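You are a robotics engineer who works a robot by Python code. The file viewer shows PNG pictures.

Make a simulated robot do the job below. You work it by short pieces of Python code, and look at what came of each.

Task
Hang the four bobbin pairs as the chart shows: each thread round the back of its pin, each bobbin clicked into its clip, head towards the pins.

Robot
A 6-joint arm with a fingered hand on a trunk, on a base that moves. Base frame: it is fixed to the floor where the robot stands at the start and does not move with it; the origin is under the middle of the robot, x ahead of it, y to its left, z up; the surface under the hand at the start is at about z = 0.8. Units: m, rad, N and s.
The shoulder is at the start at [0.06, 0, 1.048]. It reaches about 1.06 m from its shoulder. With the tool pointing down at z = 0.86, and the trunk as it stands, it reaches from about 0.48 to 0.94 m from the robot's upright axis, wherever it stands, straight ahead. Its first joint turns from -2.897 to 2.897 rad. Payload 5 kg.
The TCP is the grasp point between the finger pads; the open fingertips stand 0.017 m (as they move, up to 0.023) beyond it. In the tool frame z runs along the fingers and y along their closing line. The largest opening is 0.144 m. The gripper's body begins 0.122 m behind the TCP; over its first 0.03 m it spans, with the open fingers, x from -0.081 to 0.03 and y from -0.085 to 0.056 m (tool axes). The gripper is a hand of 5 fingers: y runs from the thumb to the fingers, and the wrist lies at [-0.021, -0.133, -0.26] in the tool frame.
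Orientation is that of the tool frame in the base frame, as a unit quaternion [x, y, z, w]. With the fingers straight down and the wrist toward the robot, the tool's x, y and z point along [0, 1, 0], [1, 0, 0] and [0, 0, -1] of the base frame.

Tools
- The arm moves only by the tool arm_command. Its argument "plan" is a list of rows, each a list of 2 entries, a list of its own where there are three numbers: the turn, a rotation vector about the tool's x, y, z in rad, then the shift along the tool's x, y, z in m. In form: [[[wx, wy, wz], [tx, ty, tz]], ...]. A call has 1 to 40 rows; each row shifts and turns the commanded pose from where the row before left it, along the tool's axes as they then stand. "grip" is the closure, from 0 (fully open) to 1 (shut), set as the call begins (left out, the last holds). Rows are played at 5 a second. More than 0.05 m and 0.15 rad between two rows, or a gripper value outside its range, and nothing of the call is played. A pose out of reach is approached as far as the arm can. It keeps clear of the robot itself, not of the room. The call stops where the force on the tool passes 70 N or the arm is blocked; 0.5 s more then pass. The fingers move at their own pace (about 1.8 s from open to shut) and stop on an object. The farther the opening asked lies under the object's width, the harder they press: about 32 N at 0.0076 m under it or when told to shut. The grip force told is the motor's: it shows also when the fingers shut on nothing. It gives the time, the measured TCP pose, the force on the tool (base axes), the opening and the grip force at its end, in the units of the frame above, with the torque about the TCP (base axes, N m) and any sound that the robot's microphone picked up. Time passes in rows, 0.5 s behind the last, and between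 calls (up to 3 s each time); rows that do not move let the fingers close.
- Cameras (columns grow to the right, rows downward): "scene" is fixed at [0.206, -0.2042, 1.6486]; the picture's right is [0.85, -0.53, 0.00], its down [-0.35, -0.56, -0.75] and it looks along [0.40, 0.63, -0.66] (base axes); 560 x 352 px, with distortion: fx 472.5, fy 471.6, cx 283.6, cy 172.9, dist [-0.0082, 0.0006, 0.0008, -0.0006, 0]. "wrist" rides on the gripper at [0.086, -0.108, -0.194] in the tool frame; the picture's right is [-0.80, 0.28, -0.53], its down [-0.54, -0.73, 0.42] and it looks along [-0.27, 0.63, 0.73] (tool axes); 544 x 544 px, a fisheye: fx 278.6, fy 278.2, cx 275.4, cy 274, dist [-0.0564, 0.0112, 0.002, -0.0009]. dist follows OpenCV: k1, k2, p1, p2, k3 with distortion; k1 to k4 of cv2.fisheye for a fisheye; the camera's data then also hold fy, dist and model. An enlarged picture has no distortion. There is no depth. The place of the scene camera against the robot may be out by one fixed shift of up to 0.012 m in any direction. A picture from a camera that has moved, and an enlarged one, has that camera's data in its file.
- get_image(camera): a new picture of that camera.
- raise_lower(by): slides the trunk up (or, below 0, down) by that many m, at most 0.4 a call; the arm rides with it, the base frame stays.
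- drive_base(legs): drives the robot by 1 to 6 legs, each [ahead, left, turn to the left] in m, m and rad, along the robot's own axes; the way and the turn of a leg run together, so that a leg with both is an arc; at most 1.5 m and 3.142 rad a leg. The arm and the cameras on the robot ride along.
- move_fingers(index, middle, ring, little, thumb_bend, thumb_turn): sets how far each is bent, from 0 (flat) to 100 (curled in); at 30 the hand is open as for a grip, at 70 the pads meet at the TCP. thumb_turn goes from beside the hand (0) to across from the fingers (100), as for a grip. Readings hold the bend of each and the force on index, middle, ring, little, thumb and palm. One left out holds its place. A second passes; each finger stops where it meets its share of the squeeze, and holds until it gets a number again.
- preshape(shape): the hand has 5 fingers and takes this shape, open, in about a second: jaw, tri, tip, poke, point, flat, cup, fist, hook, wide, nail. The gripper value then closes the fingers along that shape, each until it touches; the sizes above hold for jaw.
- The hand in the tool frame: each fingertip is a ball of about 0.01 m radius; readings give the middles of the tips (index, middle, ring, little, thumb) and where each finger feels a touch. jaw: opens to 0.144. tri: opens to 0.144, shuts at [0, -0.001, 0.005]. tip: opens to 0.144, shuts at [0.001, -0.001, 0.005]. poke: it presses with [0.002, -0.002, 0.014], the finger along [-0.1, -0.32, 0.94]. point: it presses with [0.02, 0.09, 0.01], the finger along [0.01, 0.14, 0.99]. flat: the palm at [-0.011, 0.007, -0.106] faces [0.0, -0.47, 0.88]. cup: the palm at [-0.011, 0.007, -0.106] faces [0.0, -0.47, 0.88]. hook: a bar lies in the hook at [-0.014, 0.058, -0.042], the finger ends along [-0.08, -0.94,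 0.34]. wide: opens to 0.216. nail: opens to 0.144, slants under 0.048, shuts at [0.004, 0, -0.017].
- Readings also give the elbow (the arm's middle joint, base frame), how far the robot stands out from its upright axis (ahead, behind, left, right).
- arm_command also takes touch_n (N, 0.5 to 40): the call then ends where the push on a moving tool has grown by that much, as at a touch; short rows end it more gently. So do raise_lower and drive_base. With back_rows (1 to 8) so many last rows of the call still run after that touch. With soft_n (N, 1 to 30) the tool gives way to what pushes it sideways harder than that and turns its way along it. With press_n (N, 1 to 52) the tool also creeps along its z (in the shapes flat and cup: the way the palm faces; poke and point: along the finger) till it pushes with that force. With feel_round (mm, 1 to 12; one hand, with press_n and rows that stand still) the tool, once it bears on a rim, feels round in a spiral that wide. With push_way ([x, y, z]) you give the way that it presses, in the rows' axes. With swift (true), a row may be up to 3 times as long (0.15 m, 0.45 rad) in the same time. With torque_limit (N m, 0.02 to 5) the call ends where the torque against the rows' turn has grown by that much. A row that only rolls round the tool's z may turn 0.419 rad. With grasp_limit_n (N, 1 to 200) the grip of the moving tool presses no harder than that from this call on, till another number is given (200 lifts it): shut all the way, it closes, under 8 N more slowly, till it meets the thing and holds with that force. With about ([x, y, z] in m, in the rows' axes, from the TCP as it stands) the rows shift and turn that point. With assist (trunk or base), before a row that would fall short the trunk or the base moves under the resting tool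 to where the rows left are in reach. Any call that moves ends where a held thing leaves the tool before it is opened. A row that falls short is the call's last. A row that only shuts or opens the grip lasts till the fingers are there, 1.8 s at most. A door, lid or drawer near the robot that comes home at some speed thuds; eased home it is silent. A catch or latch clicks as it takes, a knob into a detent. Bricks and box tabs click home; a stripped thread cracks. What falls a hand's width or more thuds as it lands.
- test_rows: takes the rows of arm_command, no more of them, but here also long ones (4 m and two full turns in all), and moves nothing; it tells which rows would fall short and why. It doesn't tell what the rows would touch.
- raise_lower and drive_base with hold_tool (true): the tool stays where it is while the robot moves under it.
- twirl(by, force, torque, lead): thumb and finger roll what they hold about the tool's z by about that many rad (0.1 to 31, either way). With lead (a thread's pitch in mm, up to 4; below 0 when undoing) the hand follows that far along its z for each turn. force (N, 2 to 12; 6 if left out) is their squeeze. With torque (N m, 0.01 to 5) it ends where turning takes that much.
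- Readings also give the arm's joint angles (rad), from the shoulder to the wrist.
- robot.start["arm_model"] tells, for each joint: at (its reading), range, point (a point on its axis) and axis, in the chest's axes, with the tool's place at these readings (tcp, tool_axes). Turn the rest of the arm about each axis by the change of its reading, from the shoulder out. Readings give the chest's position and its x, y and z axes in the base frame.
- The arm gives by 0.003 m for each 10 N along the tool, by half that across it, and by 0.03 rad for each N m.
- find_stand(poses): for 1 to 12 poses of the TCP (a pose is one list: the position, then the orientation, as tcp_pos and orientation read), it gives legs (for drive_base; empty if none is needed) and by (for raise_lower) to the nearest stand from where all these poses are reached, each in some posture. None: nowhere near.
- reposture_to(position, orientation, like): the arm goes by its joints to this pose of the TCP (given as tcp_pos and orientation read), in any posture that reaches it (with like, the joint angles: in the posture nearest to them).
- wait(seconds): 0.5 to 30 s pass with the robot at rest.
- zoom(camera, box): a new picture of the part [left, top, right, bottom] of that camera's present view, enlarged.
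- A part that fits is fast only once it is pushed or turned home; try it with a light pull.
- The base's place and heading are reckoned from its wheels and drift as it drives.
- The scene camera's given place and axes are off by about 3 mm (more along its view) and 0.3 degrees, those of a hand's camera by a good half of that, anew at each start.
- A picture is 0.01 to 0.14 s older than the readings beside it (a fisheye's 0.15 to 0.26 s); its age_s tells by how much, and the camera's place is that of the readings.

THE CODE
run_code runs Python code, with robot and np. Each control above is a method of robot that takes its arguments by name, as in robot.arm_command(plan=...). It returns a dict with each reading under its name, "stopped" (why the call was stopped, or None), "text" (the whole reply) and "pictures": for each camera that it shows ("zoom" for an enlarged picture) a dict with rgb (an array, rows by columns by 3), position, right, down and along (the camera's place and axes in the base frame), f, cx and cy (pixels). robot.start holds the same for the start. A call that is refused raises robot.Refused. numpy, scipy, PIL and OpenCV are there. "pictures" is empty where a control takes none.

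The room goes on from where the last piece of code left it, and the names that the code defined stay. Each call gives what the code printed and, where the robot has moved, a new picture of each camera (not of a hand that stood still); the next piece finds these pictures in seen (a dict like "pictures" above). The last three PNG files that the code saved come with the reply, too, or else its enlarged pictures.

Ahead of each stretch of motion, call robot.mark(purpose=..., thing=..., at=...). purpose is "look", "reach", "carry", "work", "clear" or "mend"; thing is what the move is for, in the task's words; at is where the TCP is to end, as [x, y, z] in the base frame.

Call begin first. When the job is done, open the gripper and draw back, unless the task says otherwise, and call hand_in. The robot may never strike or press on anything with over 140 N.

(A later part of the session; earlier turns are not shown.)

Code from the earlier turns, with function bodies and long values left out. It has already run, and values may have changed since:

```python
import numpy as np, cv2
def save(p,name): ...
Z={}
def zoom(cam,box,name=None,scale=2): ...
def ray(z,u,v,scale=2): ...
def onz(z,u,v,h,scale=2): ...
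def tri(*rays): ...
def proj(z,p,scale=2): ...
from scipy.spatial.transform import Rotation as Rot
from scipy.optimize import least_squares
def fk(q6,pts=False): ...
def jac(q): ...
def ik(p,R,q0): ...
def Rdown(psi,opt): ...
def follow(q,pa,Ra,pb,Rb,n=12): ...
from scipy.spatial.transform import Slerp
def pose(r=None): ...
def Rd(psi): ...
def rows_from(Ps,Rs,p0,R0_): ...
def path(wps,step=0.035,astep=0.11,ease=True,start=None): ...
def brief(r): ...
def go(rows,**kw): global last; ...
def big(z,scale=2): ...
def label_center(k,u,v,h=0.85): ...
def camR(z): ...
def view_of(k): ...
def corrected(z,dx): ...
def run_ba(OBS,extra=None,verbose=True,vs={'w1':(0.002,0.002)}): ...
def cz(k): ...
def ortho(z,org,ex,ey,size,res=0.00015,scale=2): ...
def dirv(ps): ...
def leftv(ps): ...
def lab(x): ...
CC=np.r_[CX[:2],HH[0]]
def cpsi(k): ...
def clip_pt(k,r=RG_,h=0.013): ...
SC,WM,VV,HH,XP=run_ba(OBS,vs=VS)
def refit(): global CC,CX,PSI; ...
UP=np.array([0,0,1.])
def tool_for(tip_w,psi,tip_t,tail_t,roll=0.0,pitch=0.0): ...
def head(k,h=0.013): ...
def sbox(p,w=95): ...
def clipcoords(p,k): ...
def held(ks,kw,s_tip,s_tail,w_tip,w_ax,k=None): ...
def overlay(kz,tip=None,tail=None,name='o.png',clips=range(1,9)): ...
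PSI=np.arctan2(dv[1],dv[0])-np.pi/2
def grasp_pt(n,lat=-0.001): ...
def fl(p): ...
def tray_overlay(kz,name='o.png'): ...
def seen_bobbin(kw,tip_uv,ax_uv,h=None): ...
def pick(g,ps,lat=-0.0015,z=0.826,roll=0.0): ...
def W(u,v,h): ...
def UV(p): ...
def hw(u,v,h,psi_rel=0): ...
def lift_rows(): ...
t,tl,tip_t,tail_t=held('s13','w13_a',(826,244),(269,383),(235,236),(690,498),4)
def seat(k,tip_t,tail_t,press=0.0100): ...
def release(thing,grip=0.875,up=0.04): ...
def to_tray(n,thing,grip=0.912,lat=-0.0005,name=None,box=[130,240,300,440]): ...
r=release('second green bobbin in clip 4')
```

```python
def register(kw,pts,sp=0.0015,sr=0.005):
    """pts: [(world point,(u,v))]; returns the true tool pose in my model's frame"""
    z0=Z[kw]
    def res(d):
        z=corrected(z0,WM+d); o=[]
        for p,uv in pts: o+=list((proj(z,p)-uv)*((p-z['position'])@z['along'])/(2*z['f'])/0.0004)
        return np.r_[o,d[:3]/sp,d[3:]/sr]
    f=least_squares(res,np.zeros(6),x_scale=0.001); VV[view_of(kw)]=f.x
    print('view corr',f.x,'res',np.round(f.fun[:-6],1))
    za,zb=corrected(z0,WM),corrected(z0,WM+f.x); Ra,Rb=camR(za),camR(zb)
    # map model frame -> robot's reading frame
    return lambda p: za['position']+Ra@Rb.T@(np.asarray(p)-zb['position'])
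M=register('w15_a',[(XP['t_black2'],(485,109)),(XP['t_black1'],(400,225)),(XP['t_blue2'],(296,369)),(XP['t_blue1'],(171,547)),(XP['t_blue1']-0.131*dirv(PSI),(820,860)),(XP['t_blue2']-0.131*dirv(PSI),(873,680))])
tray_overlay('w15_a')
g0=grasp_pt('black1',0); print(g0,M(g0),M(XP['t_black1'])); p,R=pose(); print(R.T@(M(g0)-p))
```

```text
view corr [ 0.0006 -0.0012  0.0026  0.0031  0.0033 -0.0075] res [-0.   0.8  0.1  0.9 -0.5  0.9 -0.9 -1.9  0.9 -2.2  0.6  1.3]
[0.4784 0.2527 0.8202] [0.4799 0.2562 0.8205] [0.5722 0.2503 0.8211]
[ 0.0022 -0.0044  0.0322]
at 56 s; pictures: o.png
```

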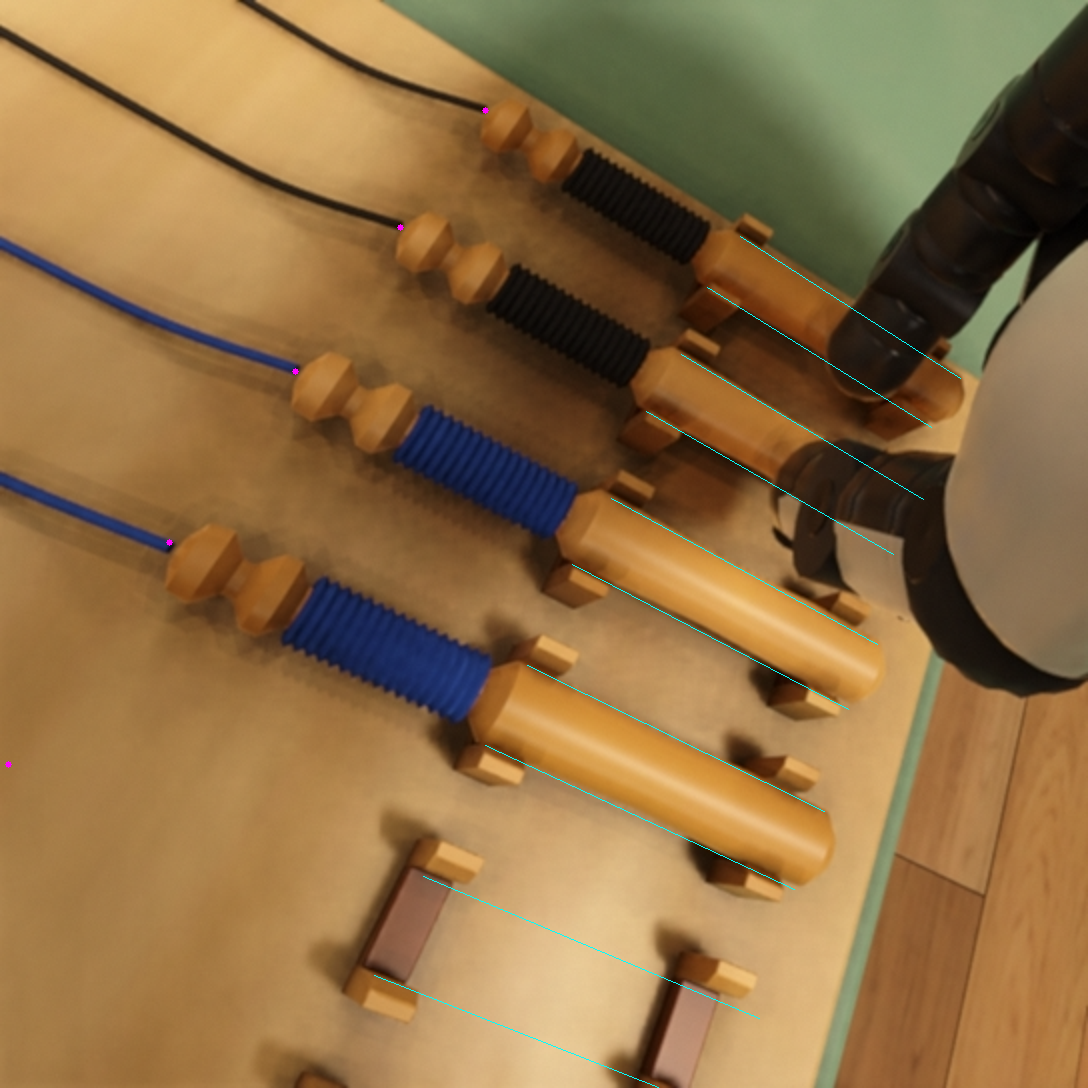

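```python
VV.pop('w15')
g,ps=seen_bobbin('w15_a',(400,225),(725,411),h=0.8205)
pick(g,PSI,lat=-0.0012)
zoom('wrist',[150,240,310,400],'w16_a');
```

```text
tip [0.5724 0.2497 0.8205] psi -2.99 grasp [0.4801 0.2545 0.8205] in tool [ 0.0024 -0.0027  0.0322]
t 58.0 stop stopped in row 8: the force on the tool changed by as much as was asked; the commanded pose now lies on the row's line, as far along as the tool got tcp [0.4804 0.2536 0.8282] psi -3.21 z [ 0.0018 -0.008  -1.    ] F [-0.2, 1.1, 2.8] T [-0.06, 0.0, 0.0] w 0.0119 gf 0.1
   ff [6.4, 0.1, 0.1, 0.1, 5.3, 0.0] tips [0.0007, 0.0155, 0.0052] [-0.0005, -0.0162, 0.0045] q [0.691, 0.475, 0.0, 1.859, -1.175, 0.733, 1.527]
   >> touch: [[0.0007, 0.0209, 0.0059], -, -, -, [0.0001, -0.0209, 0.0058]]
   >> joints allow a turn about the tool's z of: [3.142, -0.524]
   >> stopped in row 8: the force on the tool changed by as much as was asked; the commanded pose now lies on the row's line, as far along as the tool got
t 59.1 stop None tcp [0.4791 0.2539 0.8286] psi -3.32 z [ 0.0018 -0.0061 -1.    ] F [0.3, 0.3, 2.4] T [0.01, -0.01, -0.04] w 0.0107 gf 15.3
   ff [12.4, 0.1, 0.1, 0.1, 13.3, 0.0] tips [0.002, 0.0137, 0.0045] [0.0003, -0.0151, 0.0043] q [0.691, 0.473, 0.0, 1.862, -1.173, 0.733, 1.529]
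   >> mean force: [0.39, 0.25, 1.92]
   >> touch: [[0.0018, 0.0073, 0.006], -, -, -, [-0.0001, -0.0058, 0.0058]]
   >> joints allow a turn about the tool's z of: [3.142, -0.524]
at 59 s; pictures: scene, wrist, w16_a.png
```

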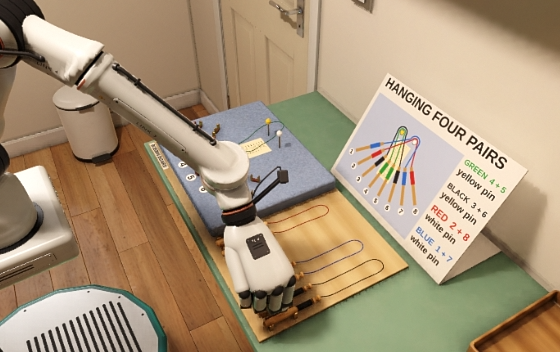

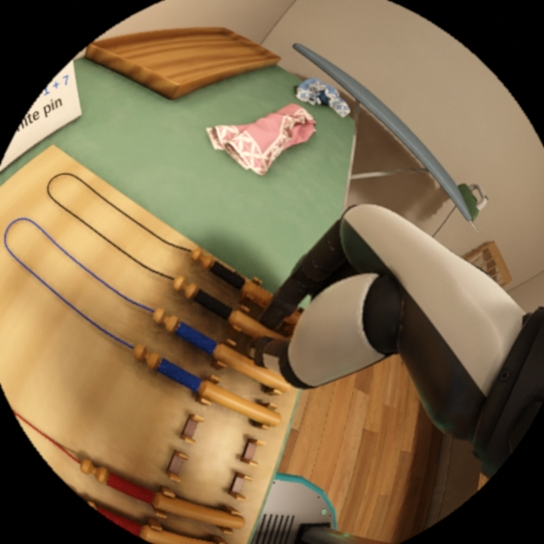

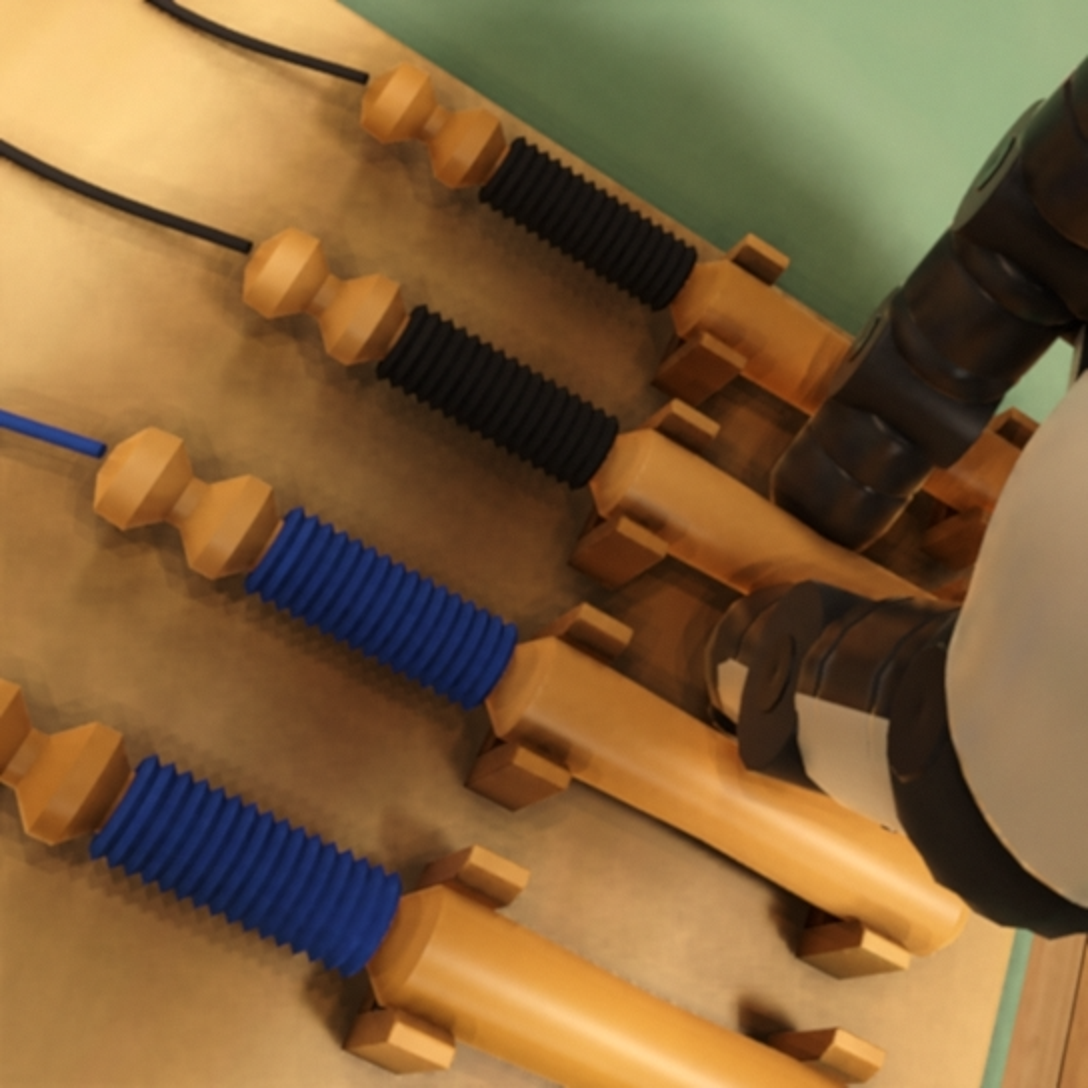

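```python
p,R=pose(); sh=XP['t_green1']-XP['t_black1']; pT=p+sh; print(pT)
robot.mark(purpose='carry',thing='black bobbin to the free cradle near the pillow',at=fl(pT))
r1,st=lift_rows()
go(r1+path([(p+0.2*sh+0.10*UP,R),(p+0.7*sh+0.11*UP,R),(pT+0.06*UP,R),(pT+0.022*UP,R)],step=0.03,start=st))
zoom('wrist',[150,240,310,400],'w17_a')
zoom('scene',[215,225,310,285],'s17');
```

```text
[0.4869 0.3879 0.8285]
t 62.8 stop None tcp [0.4865 0.3873 0.8506] psi -3.44 z [ 0.002  -0.0001 -1.    ] F [-0.4, -1.3, 0.2] T [0.05, 0.01, 0.0] w 0.0103 gf 15.4
   ff [12.2, 0.0, 0.0, 0.1, 12.3, 0.0] tips [0.002, 0.0137, 0.0045] [-0.0005, -0.0141, 0.0033] q [0.452, 0.291, 0.0, 2.068, -1.18, 0.881, 1.66]
   >> touch: [[0.002, 0.0066, 0.0062], -, -, -, [-0.0001, -0.0059, 0.0065]]
   >> joints allow a turn about the tool's z of: [2.793, -0.698]
at 63 s; pictures: scene, wrist, w17_a.png, s17.png
```

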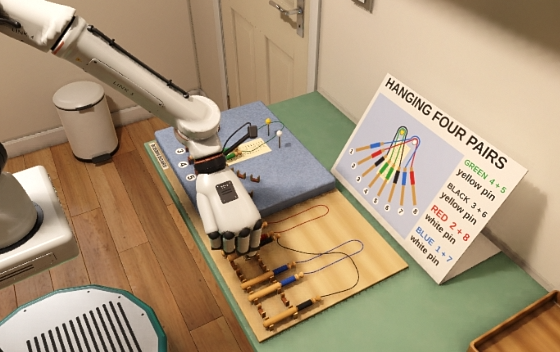

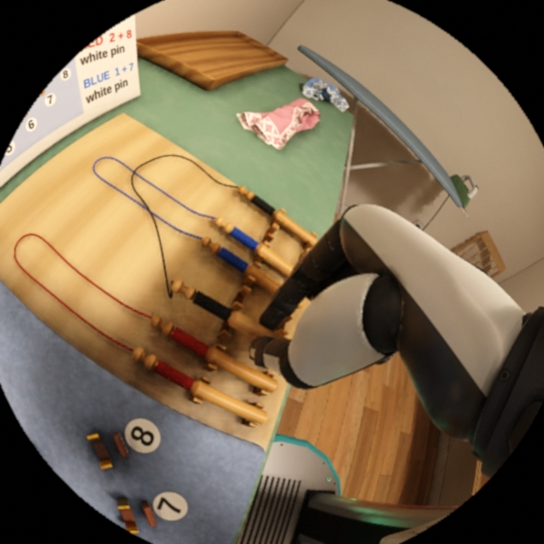

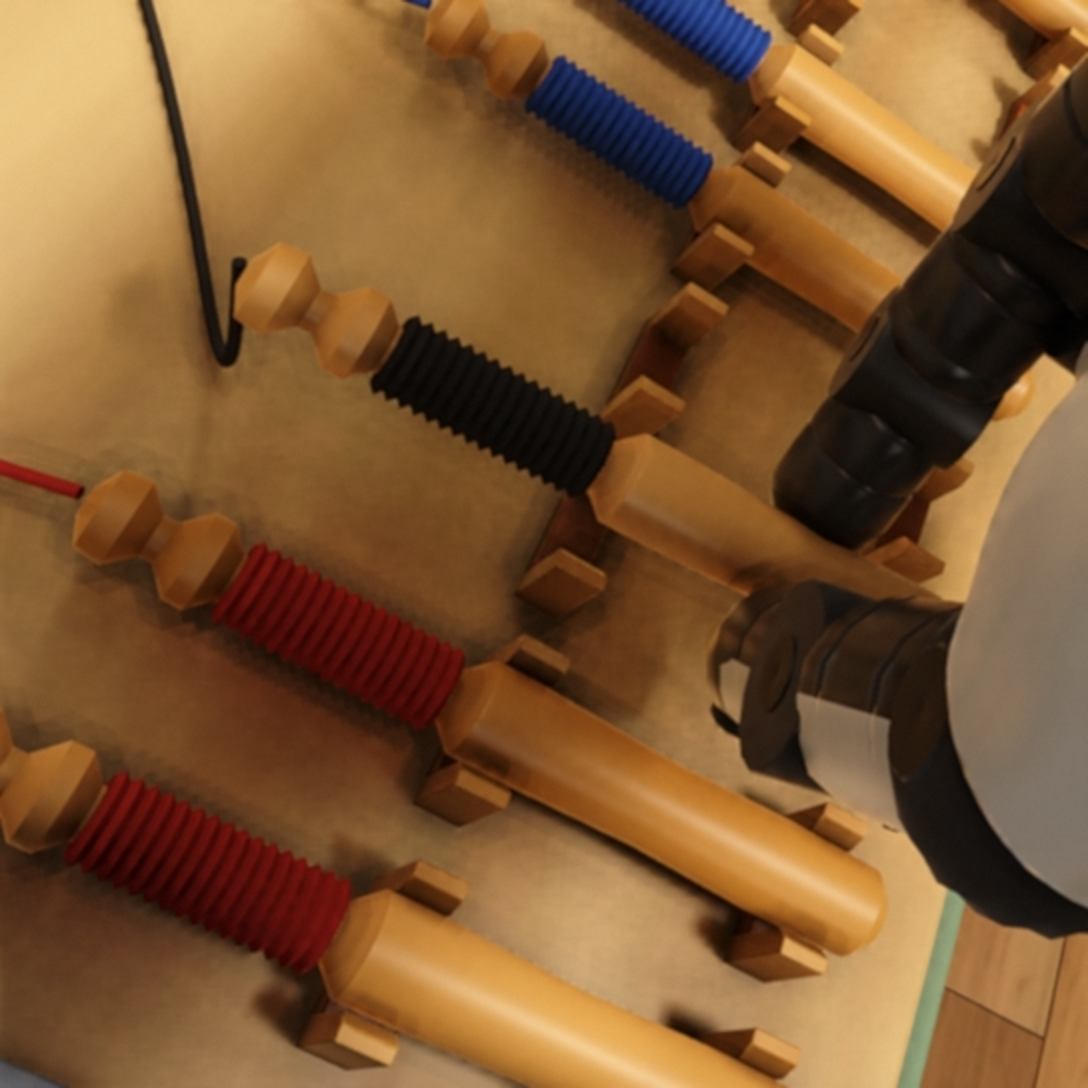

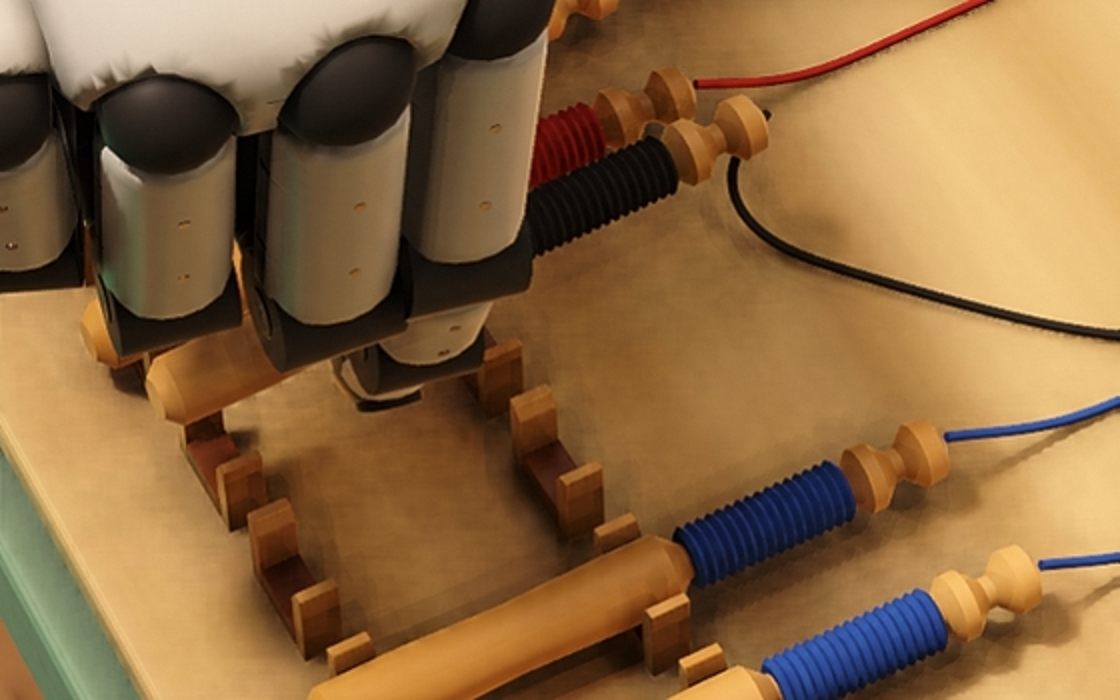

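```python
Mx=register('w17_a',[(XP['t_red2'],(79,491)),(XP['t_blue1'],(428,2)),(XP['t_red2']-0.131*dirv(PSI),(872,928))])
t,tl,_,_=held('s17','w17_a',(767,115),(155,392),(239,263),(690,515))
c=XP['t_green1']
for nm,q in (('tip',t),('tail',tl)): print(nm,(q-c)@dirv(PSI),(q-c)@leftv(PSI),(q-c)[2])
overlay('w17_a',t,tl,'o1.png',clips=[]); tray_overlay('w17_a','o3.png'); overlay('s17',t,tl,'o2.png',clips=[])
```

```text
view corr [ 0.0003 -0.0002 -0.0001  0.0056  0.0007 -0.0029] res [-0.8  1.4  0.9 -0.5 -0.  -1. ]
tip [0.5786 0.3854 0.8406] err 0.0000 tail [0.4478 0.3886 0.8412] len 0.1308 
 tool: tip [ 0.092  -0.0036  0.0102] tail [-0.0388  0.001   0.0093]
tip -0.00021088464061414248 0.004071370728319247 0.020501407256701576
tail -0.13096147130533559 -0.00028626393870321627 0.021111610317235963
at 63 s; pictures: o1.png, o3.png, o2.png
```

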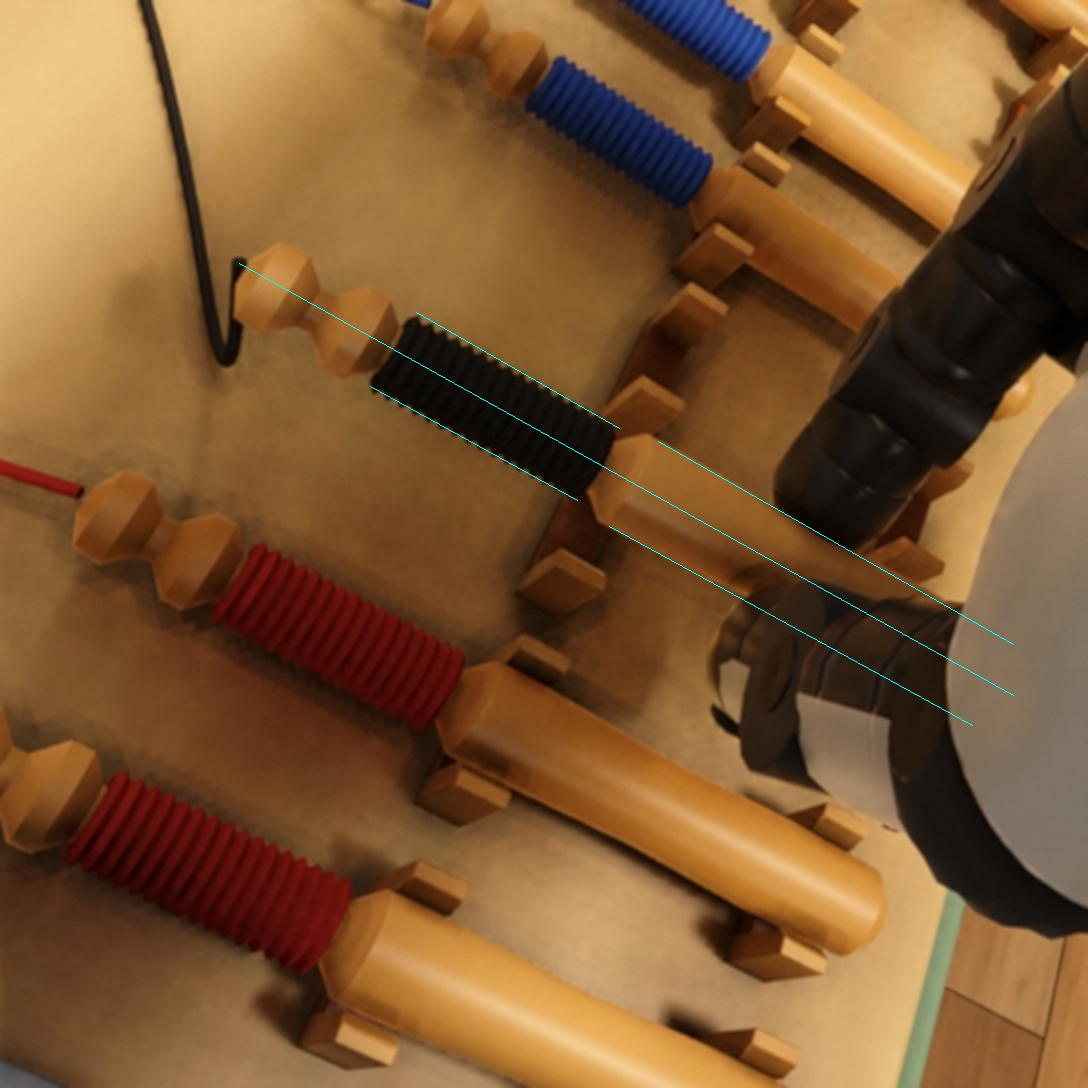

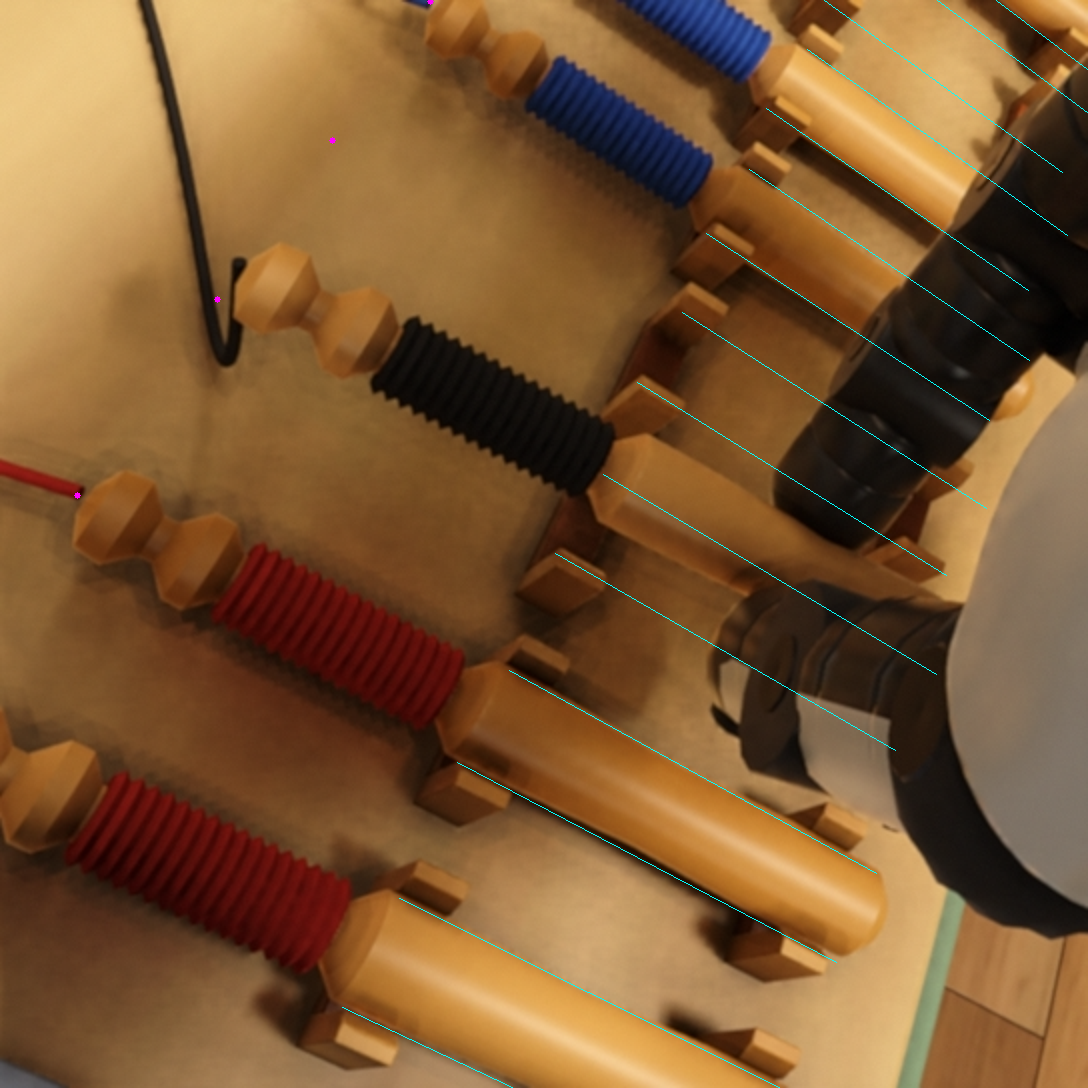

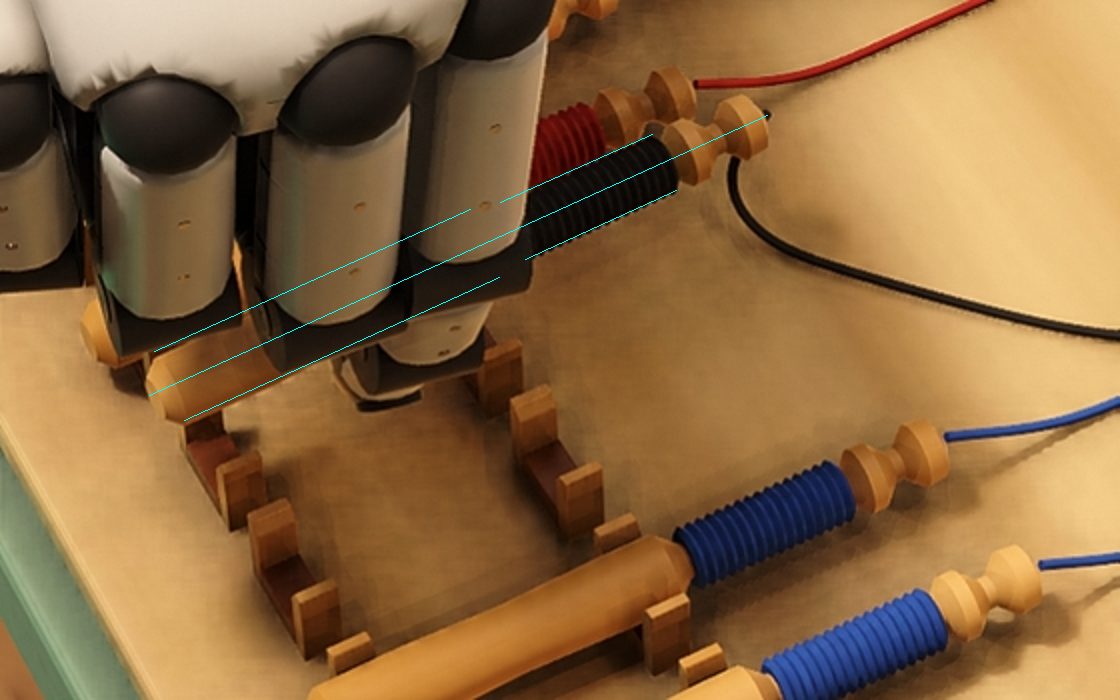

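```python
p,R=pose(); tip_t=R.T@(t-p); tail_t=R.T@(tl-p)
c=XP['t_green1']-0.0004*leftv(PSI)
pA,RA=tool_for(c+0.014*UP,PSI,tip_t,tail_t); pB,RB=tool_for(c-0.0015*UP,PSI,tip_t,tail_t)
go(path([(pA,RA)],step=0.005,astep=0.03,ease=False)+path([(pB,RB)],step=0.003,ease=False,start=(pA,RA)),touch_n=4)
zoom('wrist',[150,240,310,400],'w18_a');
```

```text
t 64.8 stop stopped in row 7: the force on the tool changed by as much as was asked; the commanded pose now lies on the row's line, as far along as the tool got tcp [0.487  0.387  0.8351] psi -5.39 z [ 0.0039 -0.0022 -1.    ] F [0.6, 3.1, 0.1] T [0.01, -0.01, 0.04] w 0.0116 gf 14.9
   ff [11.7, 0.0, 0.0, 0.0, 14.0, 0.0] tips [0.0006, 0.0143, 0.0054] [-0.0001, -0.0154, 0.0047] q [0.452, 0.33, 0.0, 2.063, -1.203, 0.88, 1.728]
   >> touch: [[0.0007, 0.007, 0.0059], -, -, -, [0.0009, -0.0068, 0.0049]]
   >> joints allow a turn about the tool's z of: [2.793, -0.873]
   >> stopped in row 7: the force on the tool changed by as much as was asked; the commanded pose now lies on the row's line, as far along as the tool got
at 65 s; pictures: scene, wrist, w18_a.png
```

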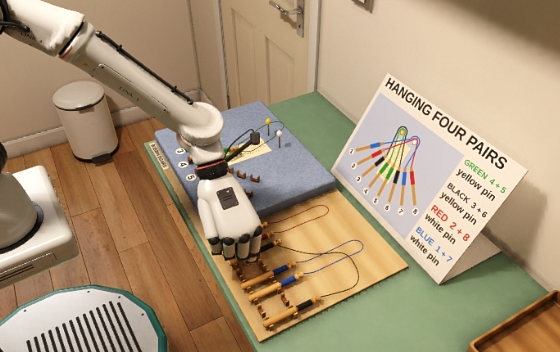

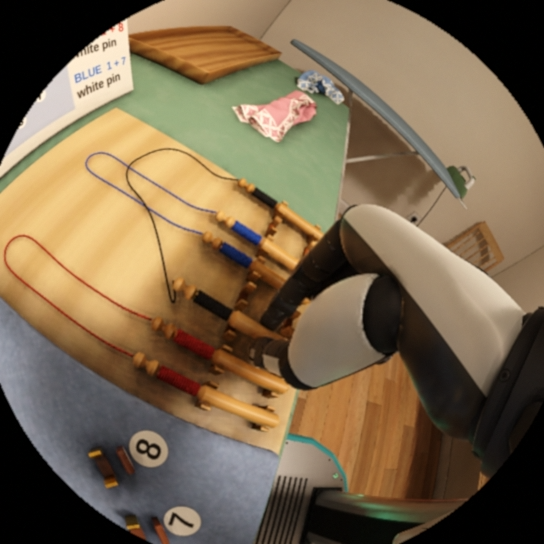

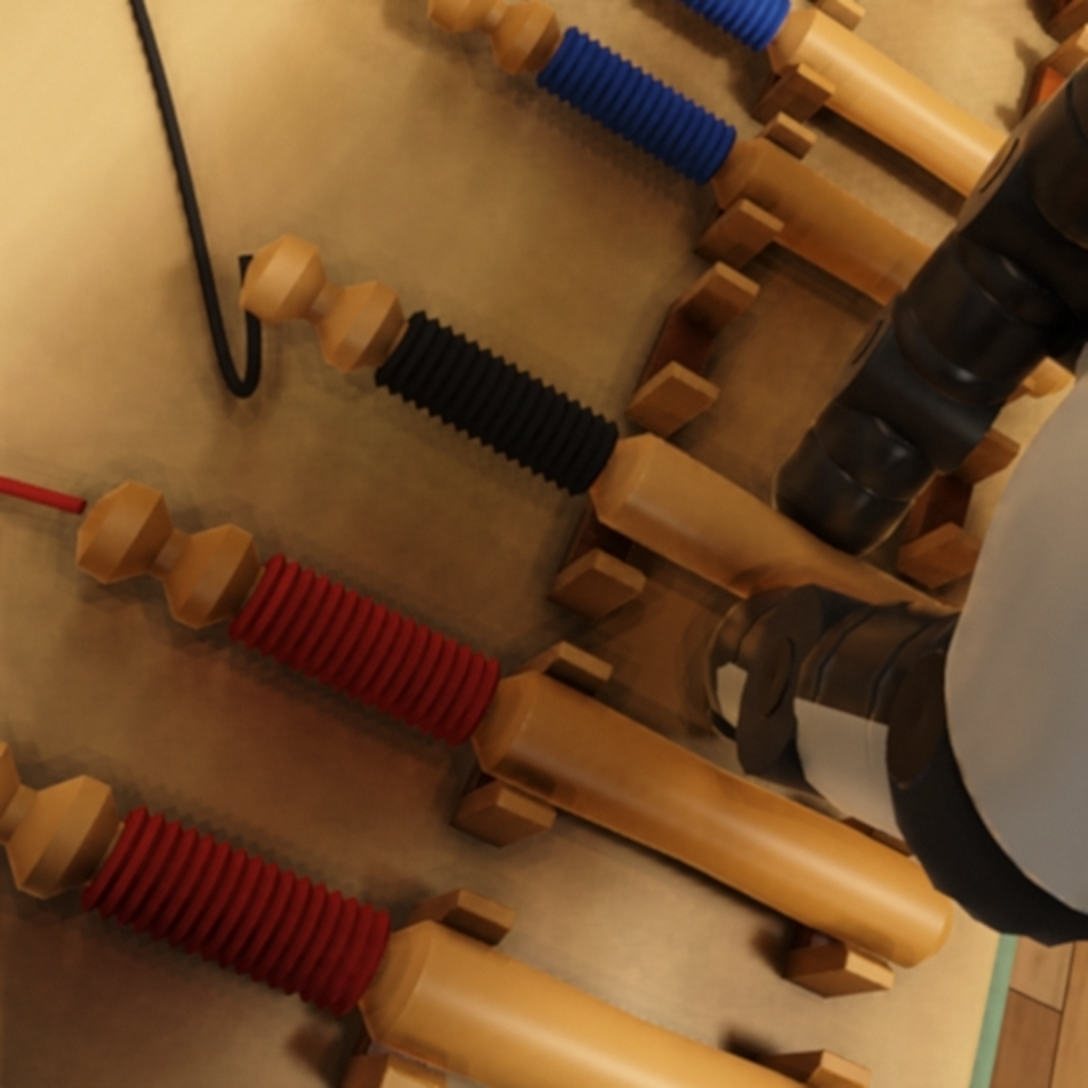

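```python
zoom('scene',[215,225,310,285],'s18');
```

```text
at 65 s; pictures: s18.png
```

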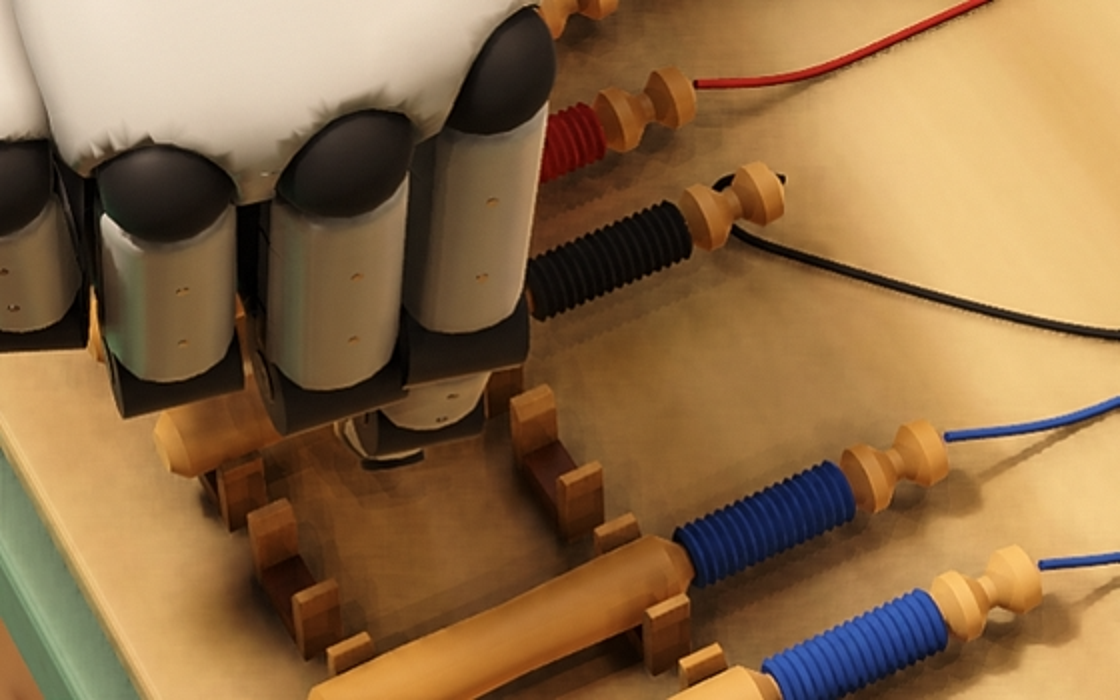

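```python
Mx=register('w18_a',[(XP['t_red2'],(81,507)),(XP['t_red2']-0.131*dirv(PSI),(938,943))])
t,tl,_,_=held('s18','w18_a',(783,179),(163,443),(246,260),(690,517))
c=XP['t_green1']
for nm,q in (('tip',t),('tail',tl)): print(nm,(q-c)@dirv(PSI),(q-c)@leftv(PSI),(q-c)[2])
# cradle posts of this cradle and the next, seen empty in both cameras
for nm,a,b in [('g1 front L',None,(621,568)),('g2 front L',(531,394),(697,380)),('g2 front R',(579,470),(738,279)),('g2 rear L',(270,510),(958,538))]:
    if a: q,e=tri(ray(cz('s18'),*a),ray(cz('w18_a'),*b))
    else: q=onz(cz('w18_a'),*b,0.824)
    print(nm,(q-c)@dirv(PSI),(q-c)@leftv(PSI),(q-c)[2])
for nm,a in [('g1 rear R',(239,462)),('g2 rear R',(314,590))]:
    q=onz(cz('s18'),*a,0.824); print(nm,(q-c)@dirv(PSI),(q-c)@leftv(PSI))
overlay('w18_a',t,tl,'o1.png',clips=[])
```

```text
view corr [-0.0002  0.0001  0.0015  0.0048 -0.0019 -0.0069] res [-0.  1.  0. -1.]
tip [0.5784 0.3794 0.8278] err 0.0000 tail [0.4479 0.388  0.8268] len 0.1308 
 tool: tip [ 0.0917 -0.001   0.0076] tail [-0.0391  0.0026  0.0081]
tip -2.7833101109869462e-05 -0.0019516233634701485 0.007734172610135759
tail -0.13084379032231688 -0.0009140347524272214 0.006723536988260448
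g1 front L -0.06467469650812463 0.008983119209179618 0.00389908674443884
g2 front L -0.06485092741702919 -0.0229190954905076 0.004836555989986224
g2 front R -0.06492577162221397 -0.04296146576174116 0.004816313586669896
g2 rear L -0.11746128673494778 -0.022985675630974672 0.0030596157979208005
g1 rear R -0.1196289784949648 -0.009669901668323657
g2 rear R -0.1198201023775379 -0.04249214857090069
at 65 s; pictures: o1.png
```

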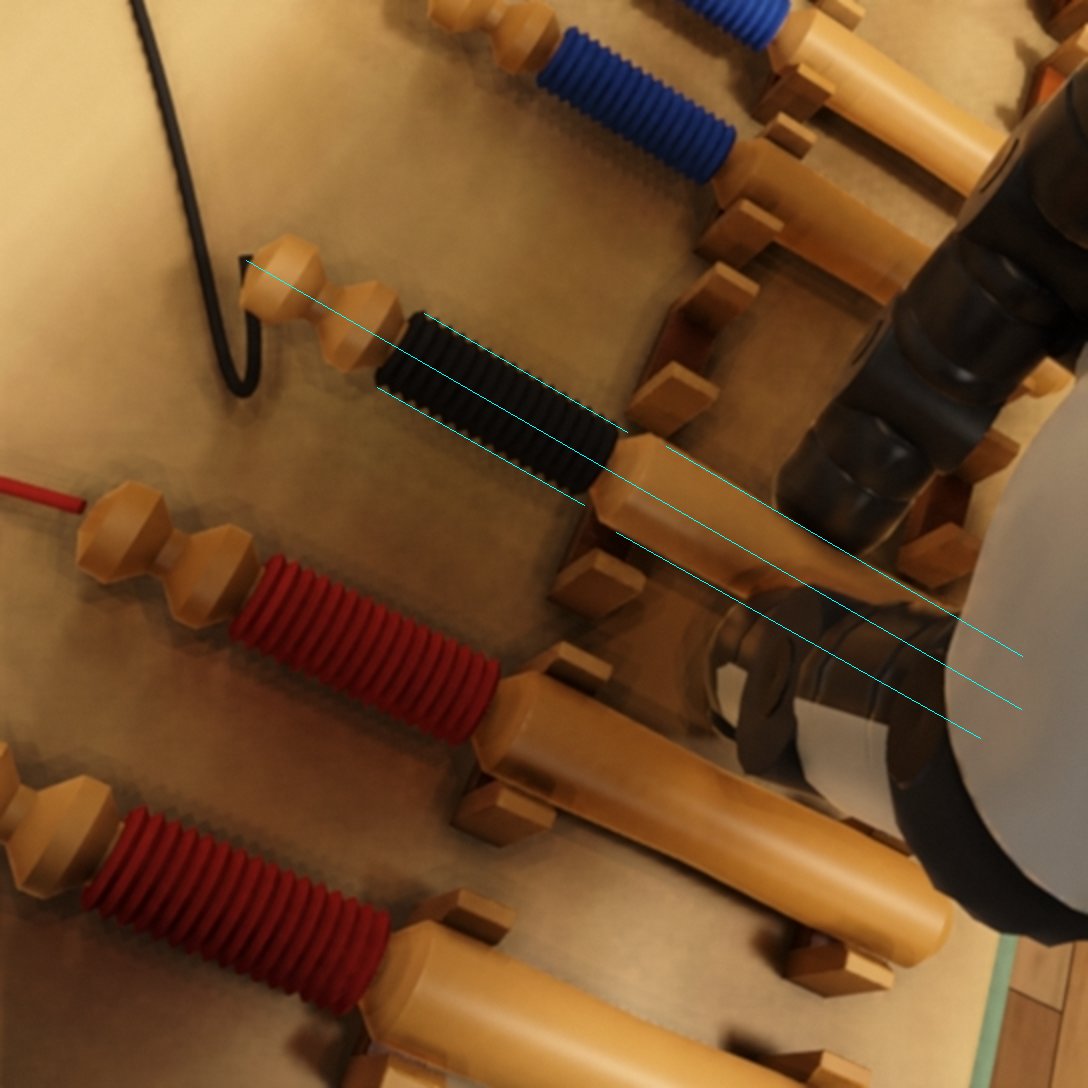

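```python
p,R=pose(); l=leftv(PSI)
Ps=[p+0.002*l,p+0.002*l-0.003*UP,p+0.002*l-0.006*UP,p+0.002*l-0.008*UP]
go(rows_from(Ps,[R]*4,p,R),touch_n=7)
zoom('wrist',[150,240,310,400],'w19_a');
```

```text
t 65.8 stop None tcp [0.4861 0.3869 0.8289] psi -5.39 z [ 0.0058 -0.0043 -1.    ] F [-0.2, -1.5, 1.9] T [-0.02, -0.01, 0.05] w 0.0116 gf 15.0
   ff [13.3, 0.1, 0.0, 0.0, 13.0, 0.0] tips [0.0006, 0.0143, 0.0054] [-0.0001, -0.0154, 0.0047] q [0.447, 0.34, 0.0, 2.07, -1.215, 0.871, 1.754]
   >> touch: [[0.0011, 0.0071, 0.0063], -, -, -, [0.0011, -0.0069, 0.0049]]
   >> joints allow a turn about the tool's z of: [2.793, -0.873]
at 66 s; pictures: scene, wrist, w19_a.png
```

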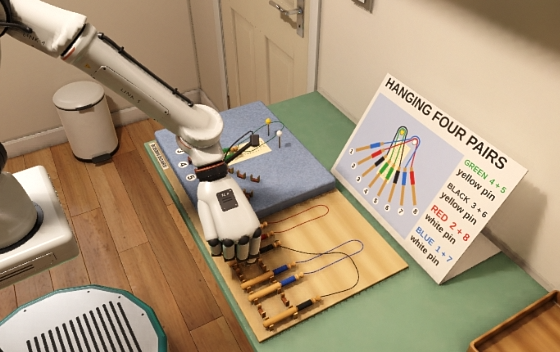

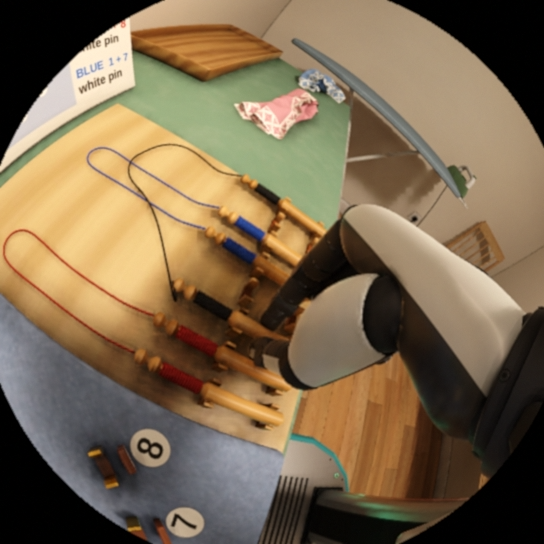

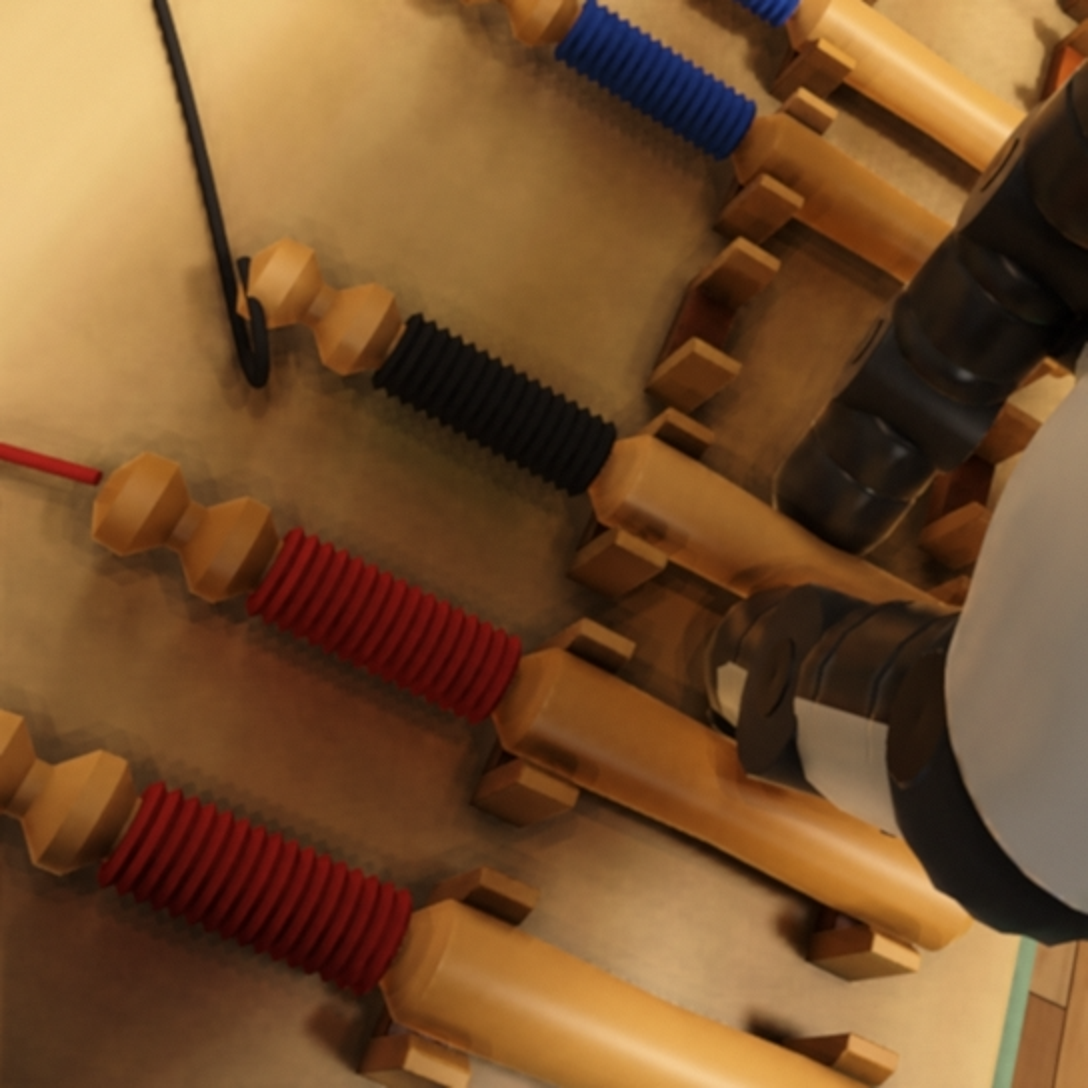

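```python
p,R=pose(); l=leftv(PSI)
robot.mark(purpose='clear',thing='black bobbin in the cradle',at=fl(p+0.035*UP))
Ps=[p-0.0005*l,p-0.001*l,p-0.001*l+0.002*UP,p-0.001*l+0.008*UP,p-0.001*l+0.02*UP,p-0.003*l+0.035*UP]
go(rows_from(Ps,[R]*len(Ps),p,R),grip=0.9)
g=grasp_pt('black2',0.002)+0.0015*dirv(PSI); p,R=pose()
robot.mark(purpose='reach',thing='right black bobbin',at=fl([g[0],g[1],0.827]))
go(path([((p+g)/2*[1,1,0]+0.885*UP,Rd(PSI)),([g[0],g[1]+0.01,0.872],Rd(PSI)),([g[0],g[1],0.853],Rd(PSI))],step=0.04))
zoom('wrist',[130,240,300,440],'w20_a'); tray_overlay('w20_a','w20_a.png')
```

```text
t 67.5 stop None tcp [0.4879 0.384  0.8619] psi -5.39 z [ 0.0058 -0.0043 -1.    ] F [0.3, 0.0, 0.1] T [-0.03, 0.01, 0.03] w 0.0156 gf 0.0
   ff [0.0, 0.1, 0.0, 0.0, 0.0, 0.0] tips [0.0017, 0.0172, 0.0054] [0.0001, -0.017, 0.0041] q [0.454, 0.281, 0.0, 2.049, -1.164, 0.922, 1.642]
   >> joints allow a turn about the tool's z of: [2.793, -0.698]
t 69.4 stop None tcp [0.4764 0.2219 0.8529] psi -3.21 z [ 0.0001  0.002  -1.    ] F [0.0, 0.2, 1.0] T [-0.03, -0.01, -0.01] w 0.0162 gf 0.0
   ff [0.1, 0.0, 0.1, 0.0, 0.0, 0.0] tips [0.001, 0.0173, 0.0049] [0.0001, -0.017, 0.0041] q [0.744, 0.478, 0.0, 1.778, -1.082, 0.749, 1.363]
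   >> joints allow a turn about the tool's z of: [1.92, -0.524]
at 69 s; pictures: scene, wrist, w20_a.png
```

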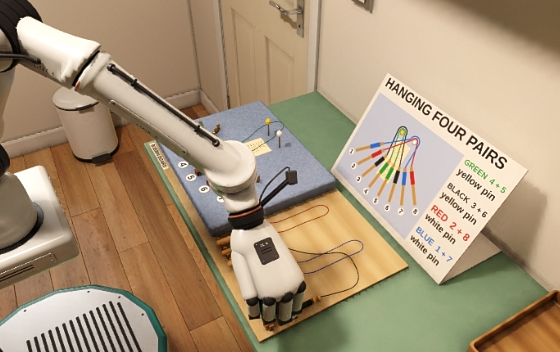

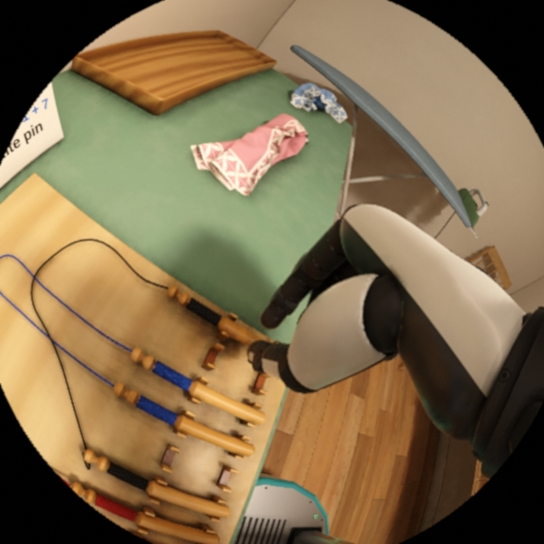

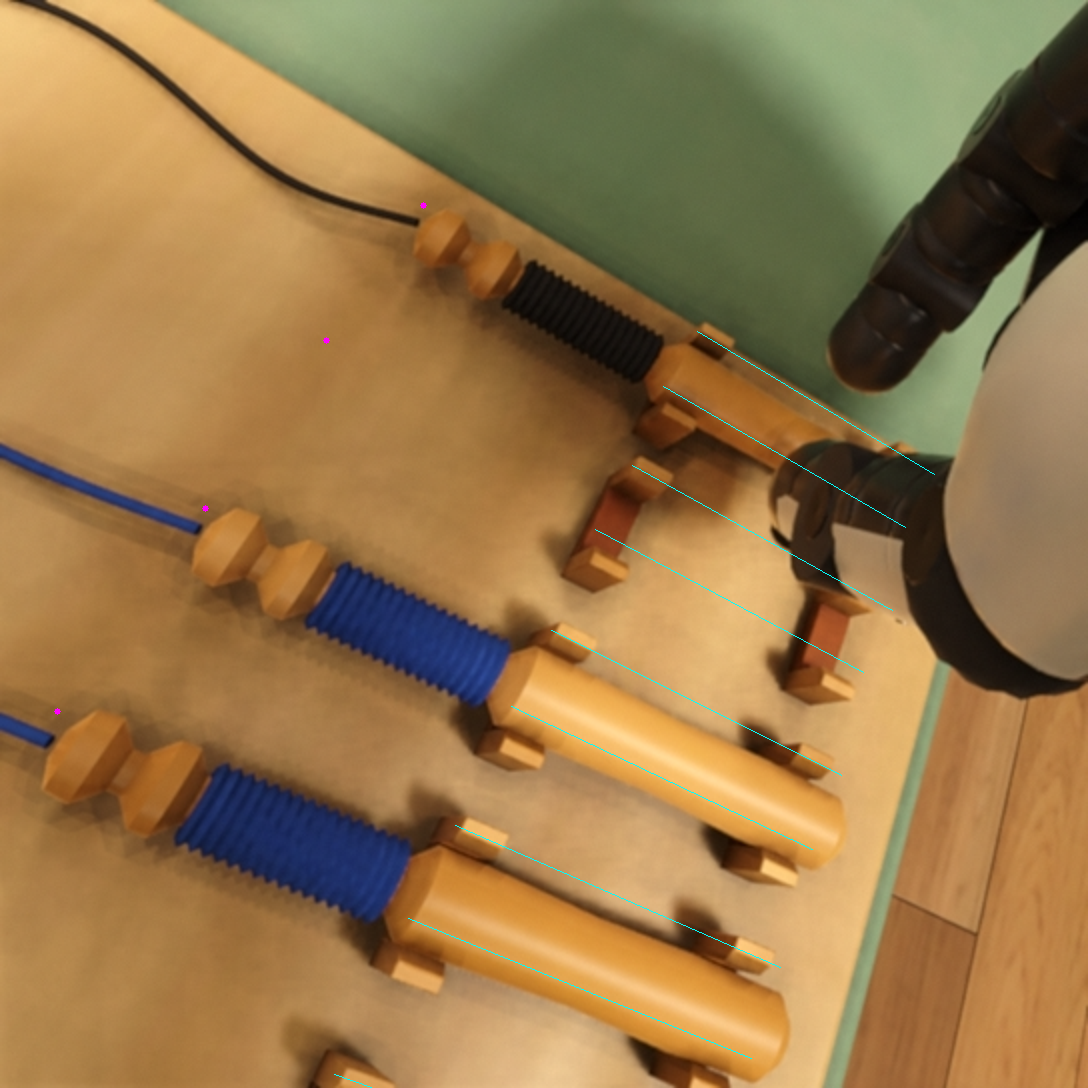

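```python
g,ps=seen_bobbin('w20_a',(415,222),(738,408),h=0.8205)
pick(g,PSI,lat=-0.001)
zoom('wrist',[150,240,310,400],'w21_a');
```

```text
tip [0.5684 0.2185 0.8205] psi -2.76 grasp [0.476  0.223  0.8205] in tool [-0.0004 -0.001   0.0324]
t 71.3 stop None tcp [0.4761 0.2203 0.8274] psi -3.21 z [ 0. -0. -1.] F [0.3, -0.3, 1.1] T [0.02, 0.03, 0.01] w 0.0164 gf 0.0
   ff [0.1, 0.0, 0.1, 0.0, 0.1, 0.0] tips [0.001, 0.0173, 0.0049] [0.0001, -0.017, 0.0041] q [0.744, 0.522, 0.0, 1.785, -1.129, 0.712, 1.443]
   >> joints allow a turn about the tool's z of: [1.92, -0.524]
t 72.6 stop None tcp [0.4759 0.2207 0.8273] psi -3.32 z [ 0. -0. -1.] F [0.2, 0.7, -0.5] T [0.03, 0.01, -0.01] w 0.013 gf 15.0
   ff [12.5, 0.0, 0.0, 0.0, 13.3, 0.0] tips [0.002, 0.0149, 0.005] [-0.0002, -0.0155, 0.0044] q [0.744, 0.522, 0.0, 1.785, -1.129, 0.714, 1.445]
   >> mean force: [0.03, 0.48, 0.24]
   >> touch: [[0.0016, 0.0081, 0.0042], -, -, -, [0.0013, -0.0059, 0.0046]]
   >> joints allow a turn about the tool's z of: [1.92, -0.524]
at 73 s; pictures: scene, wrist, w21_a.png
```

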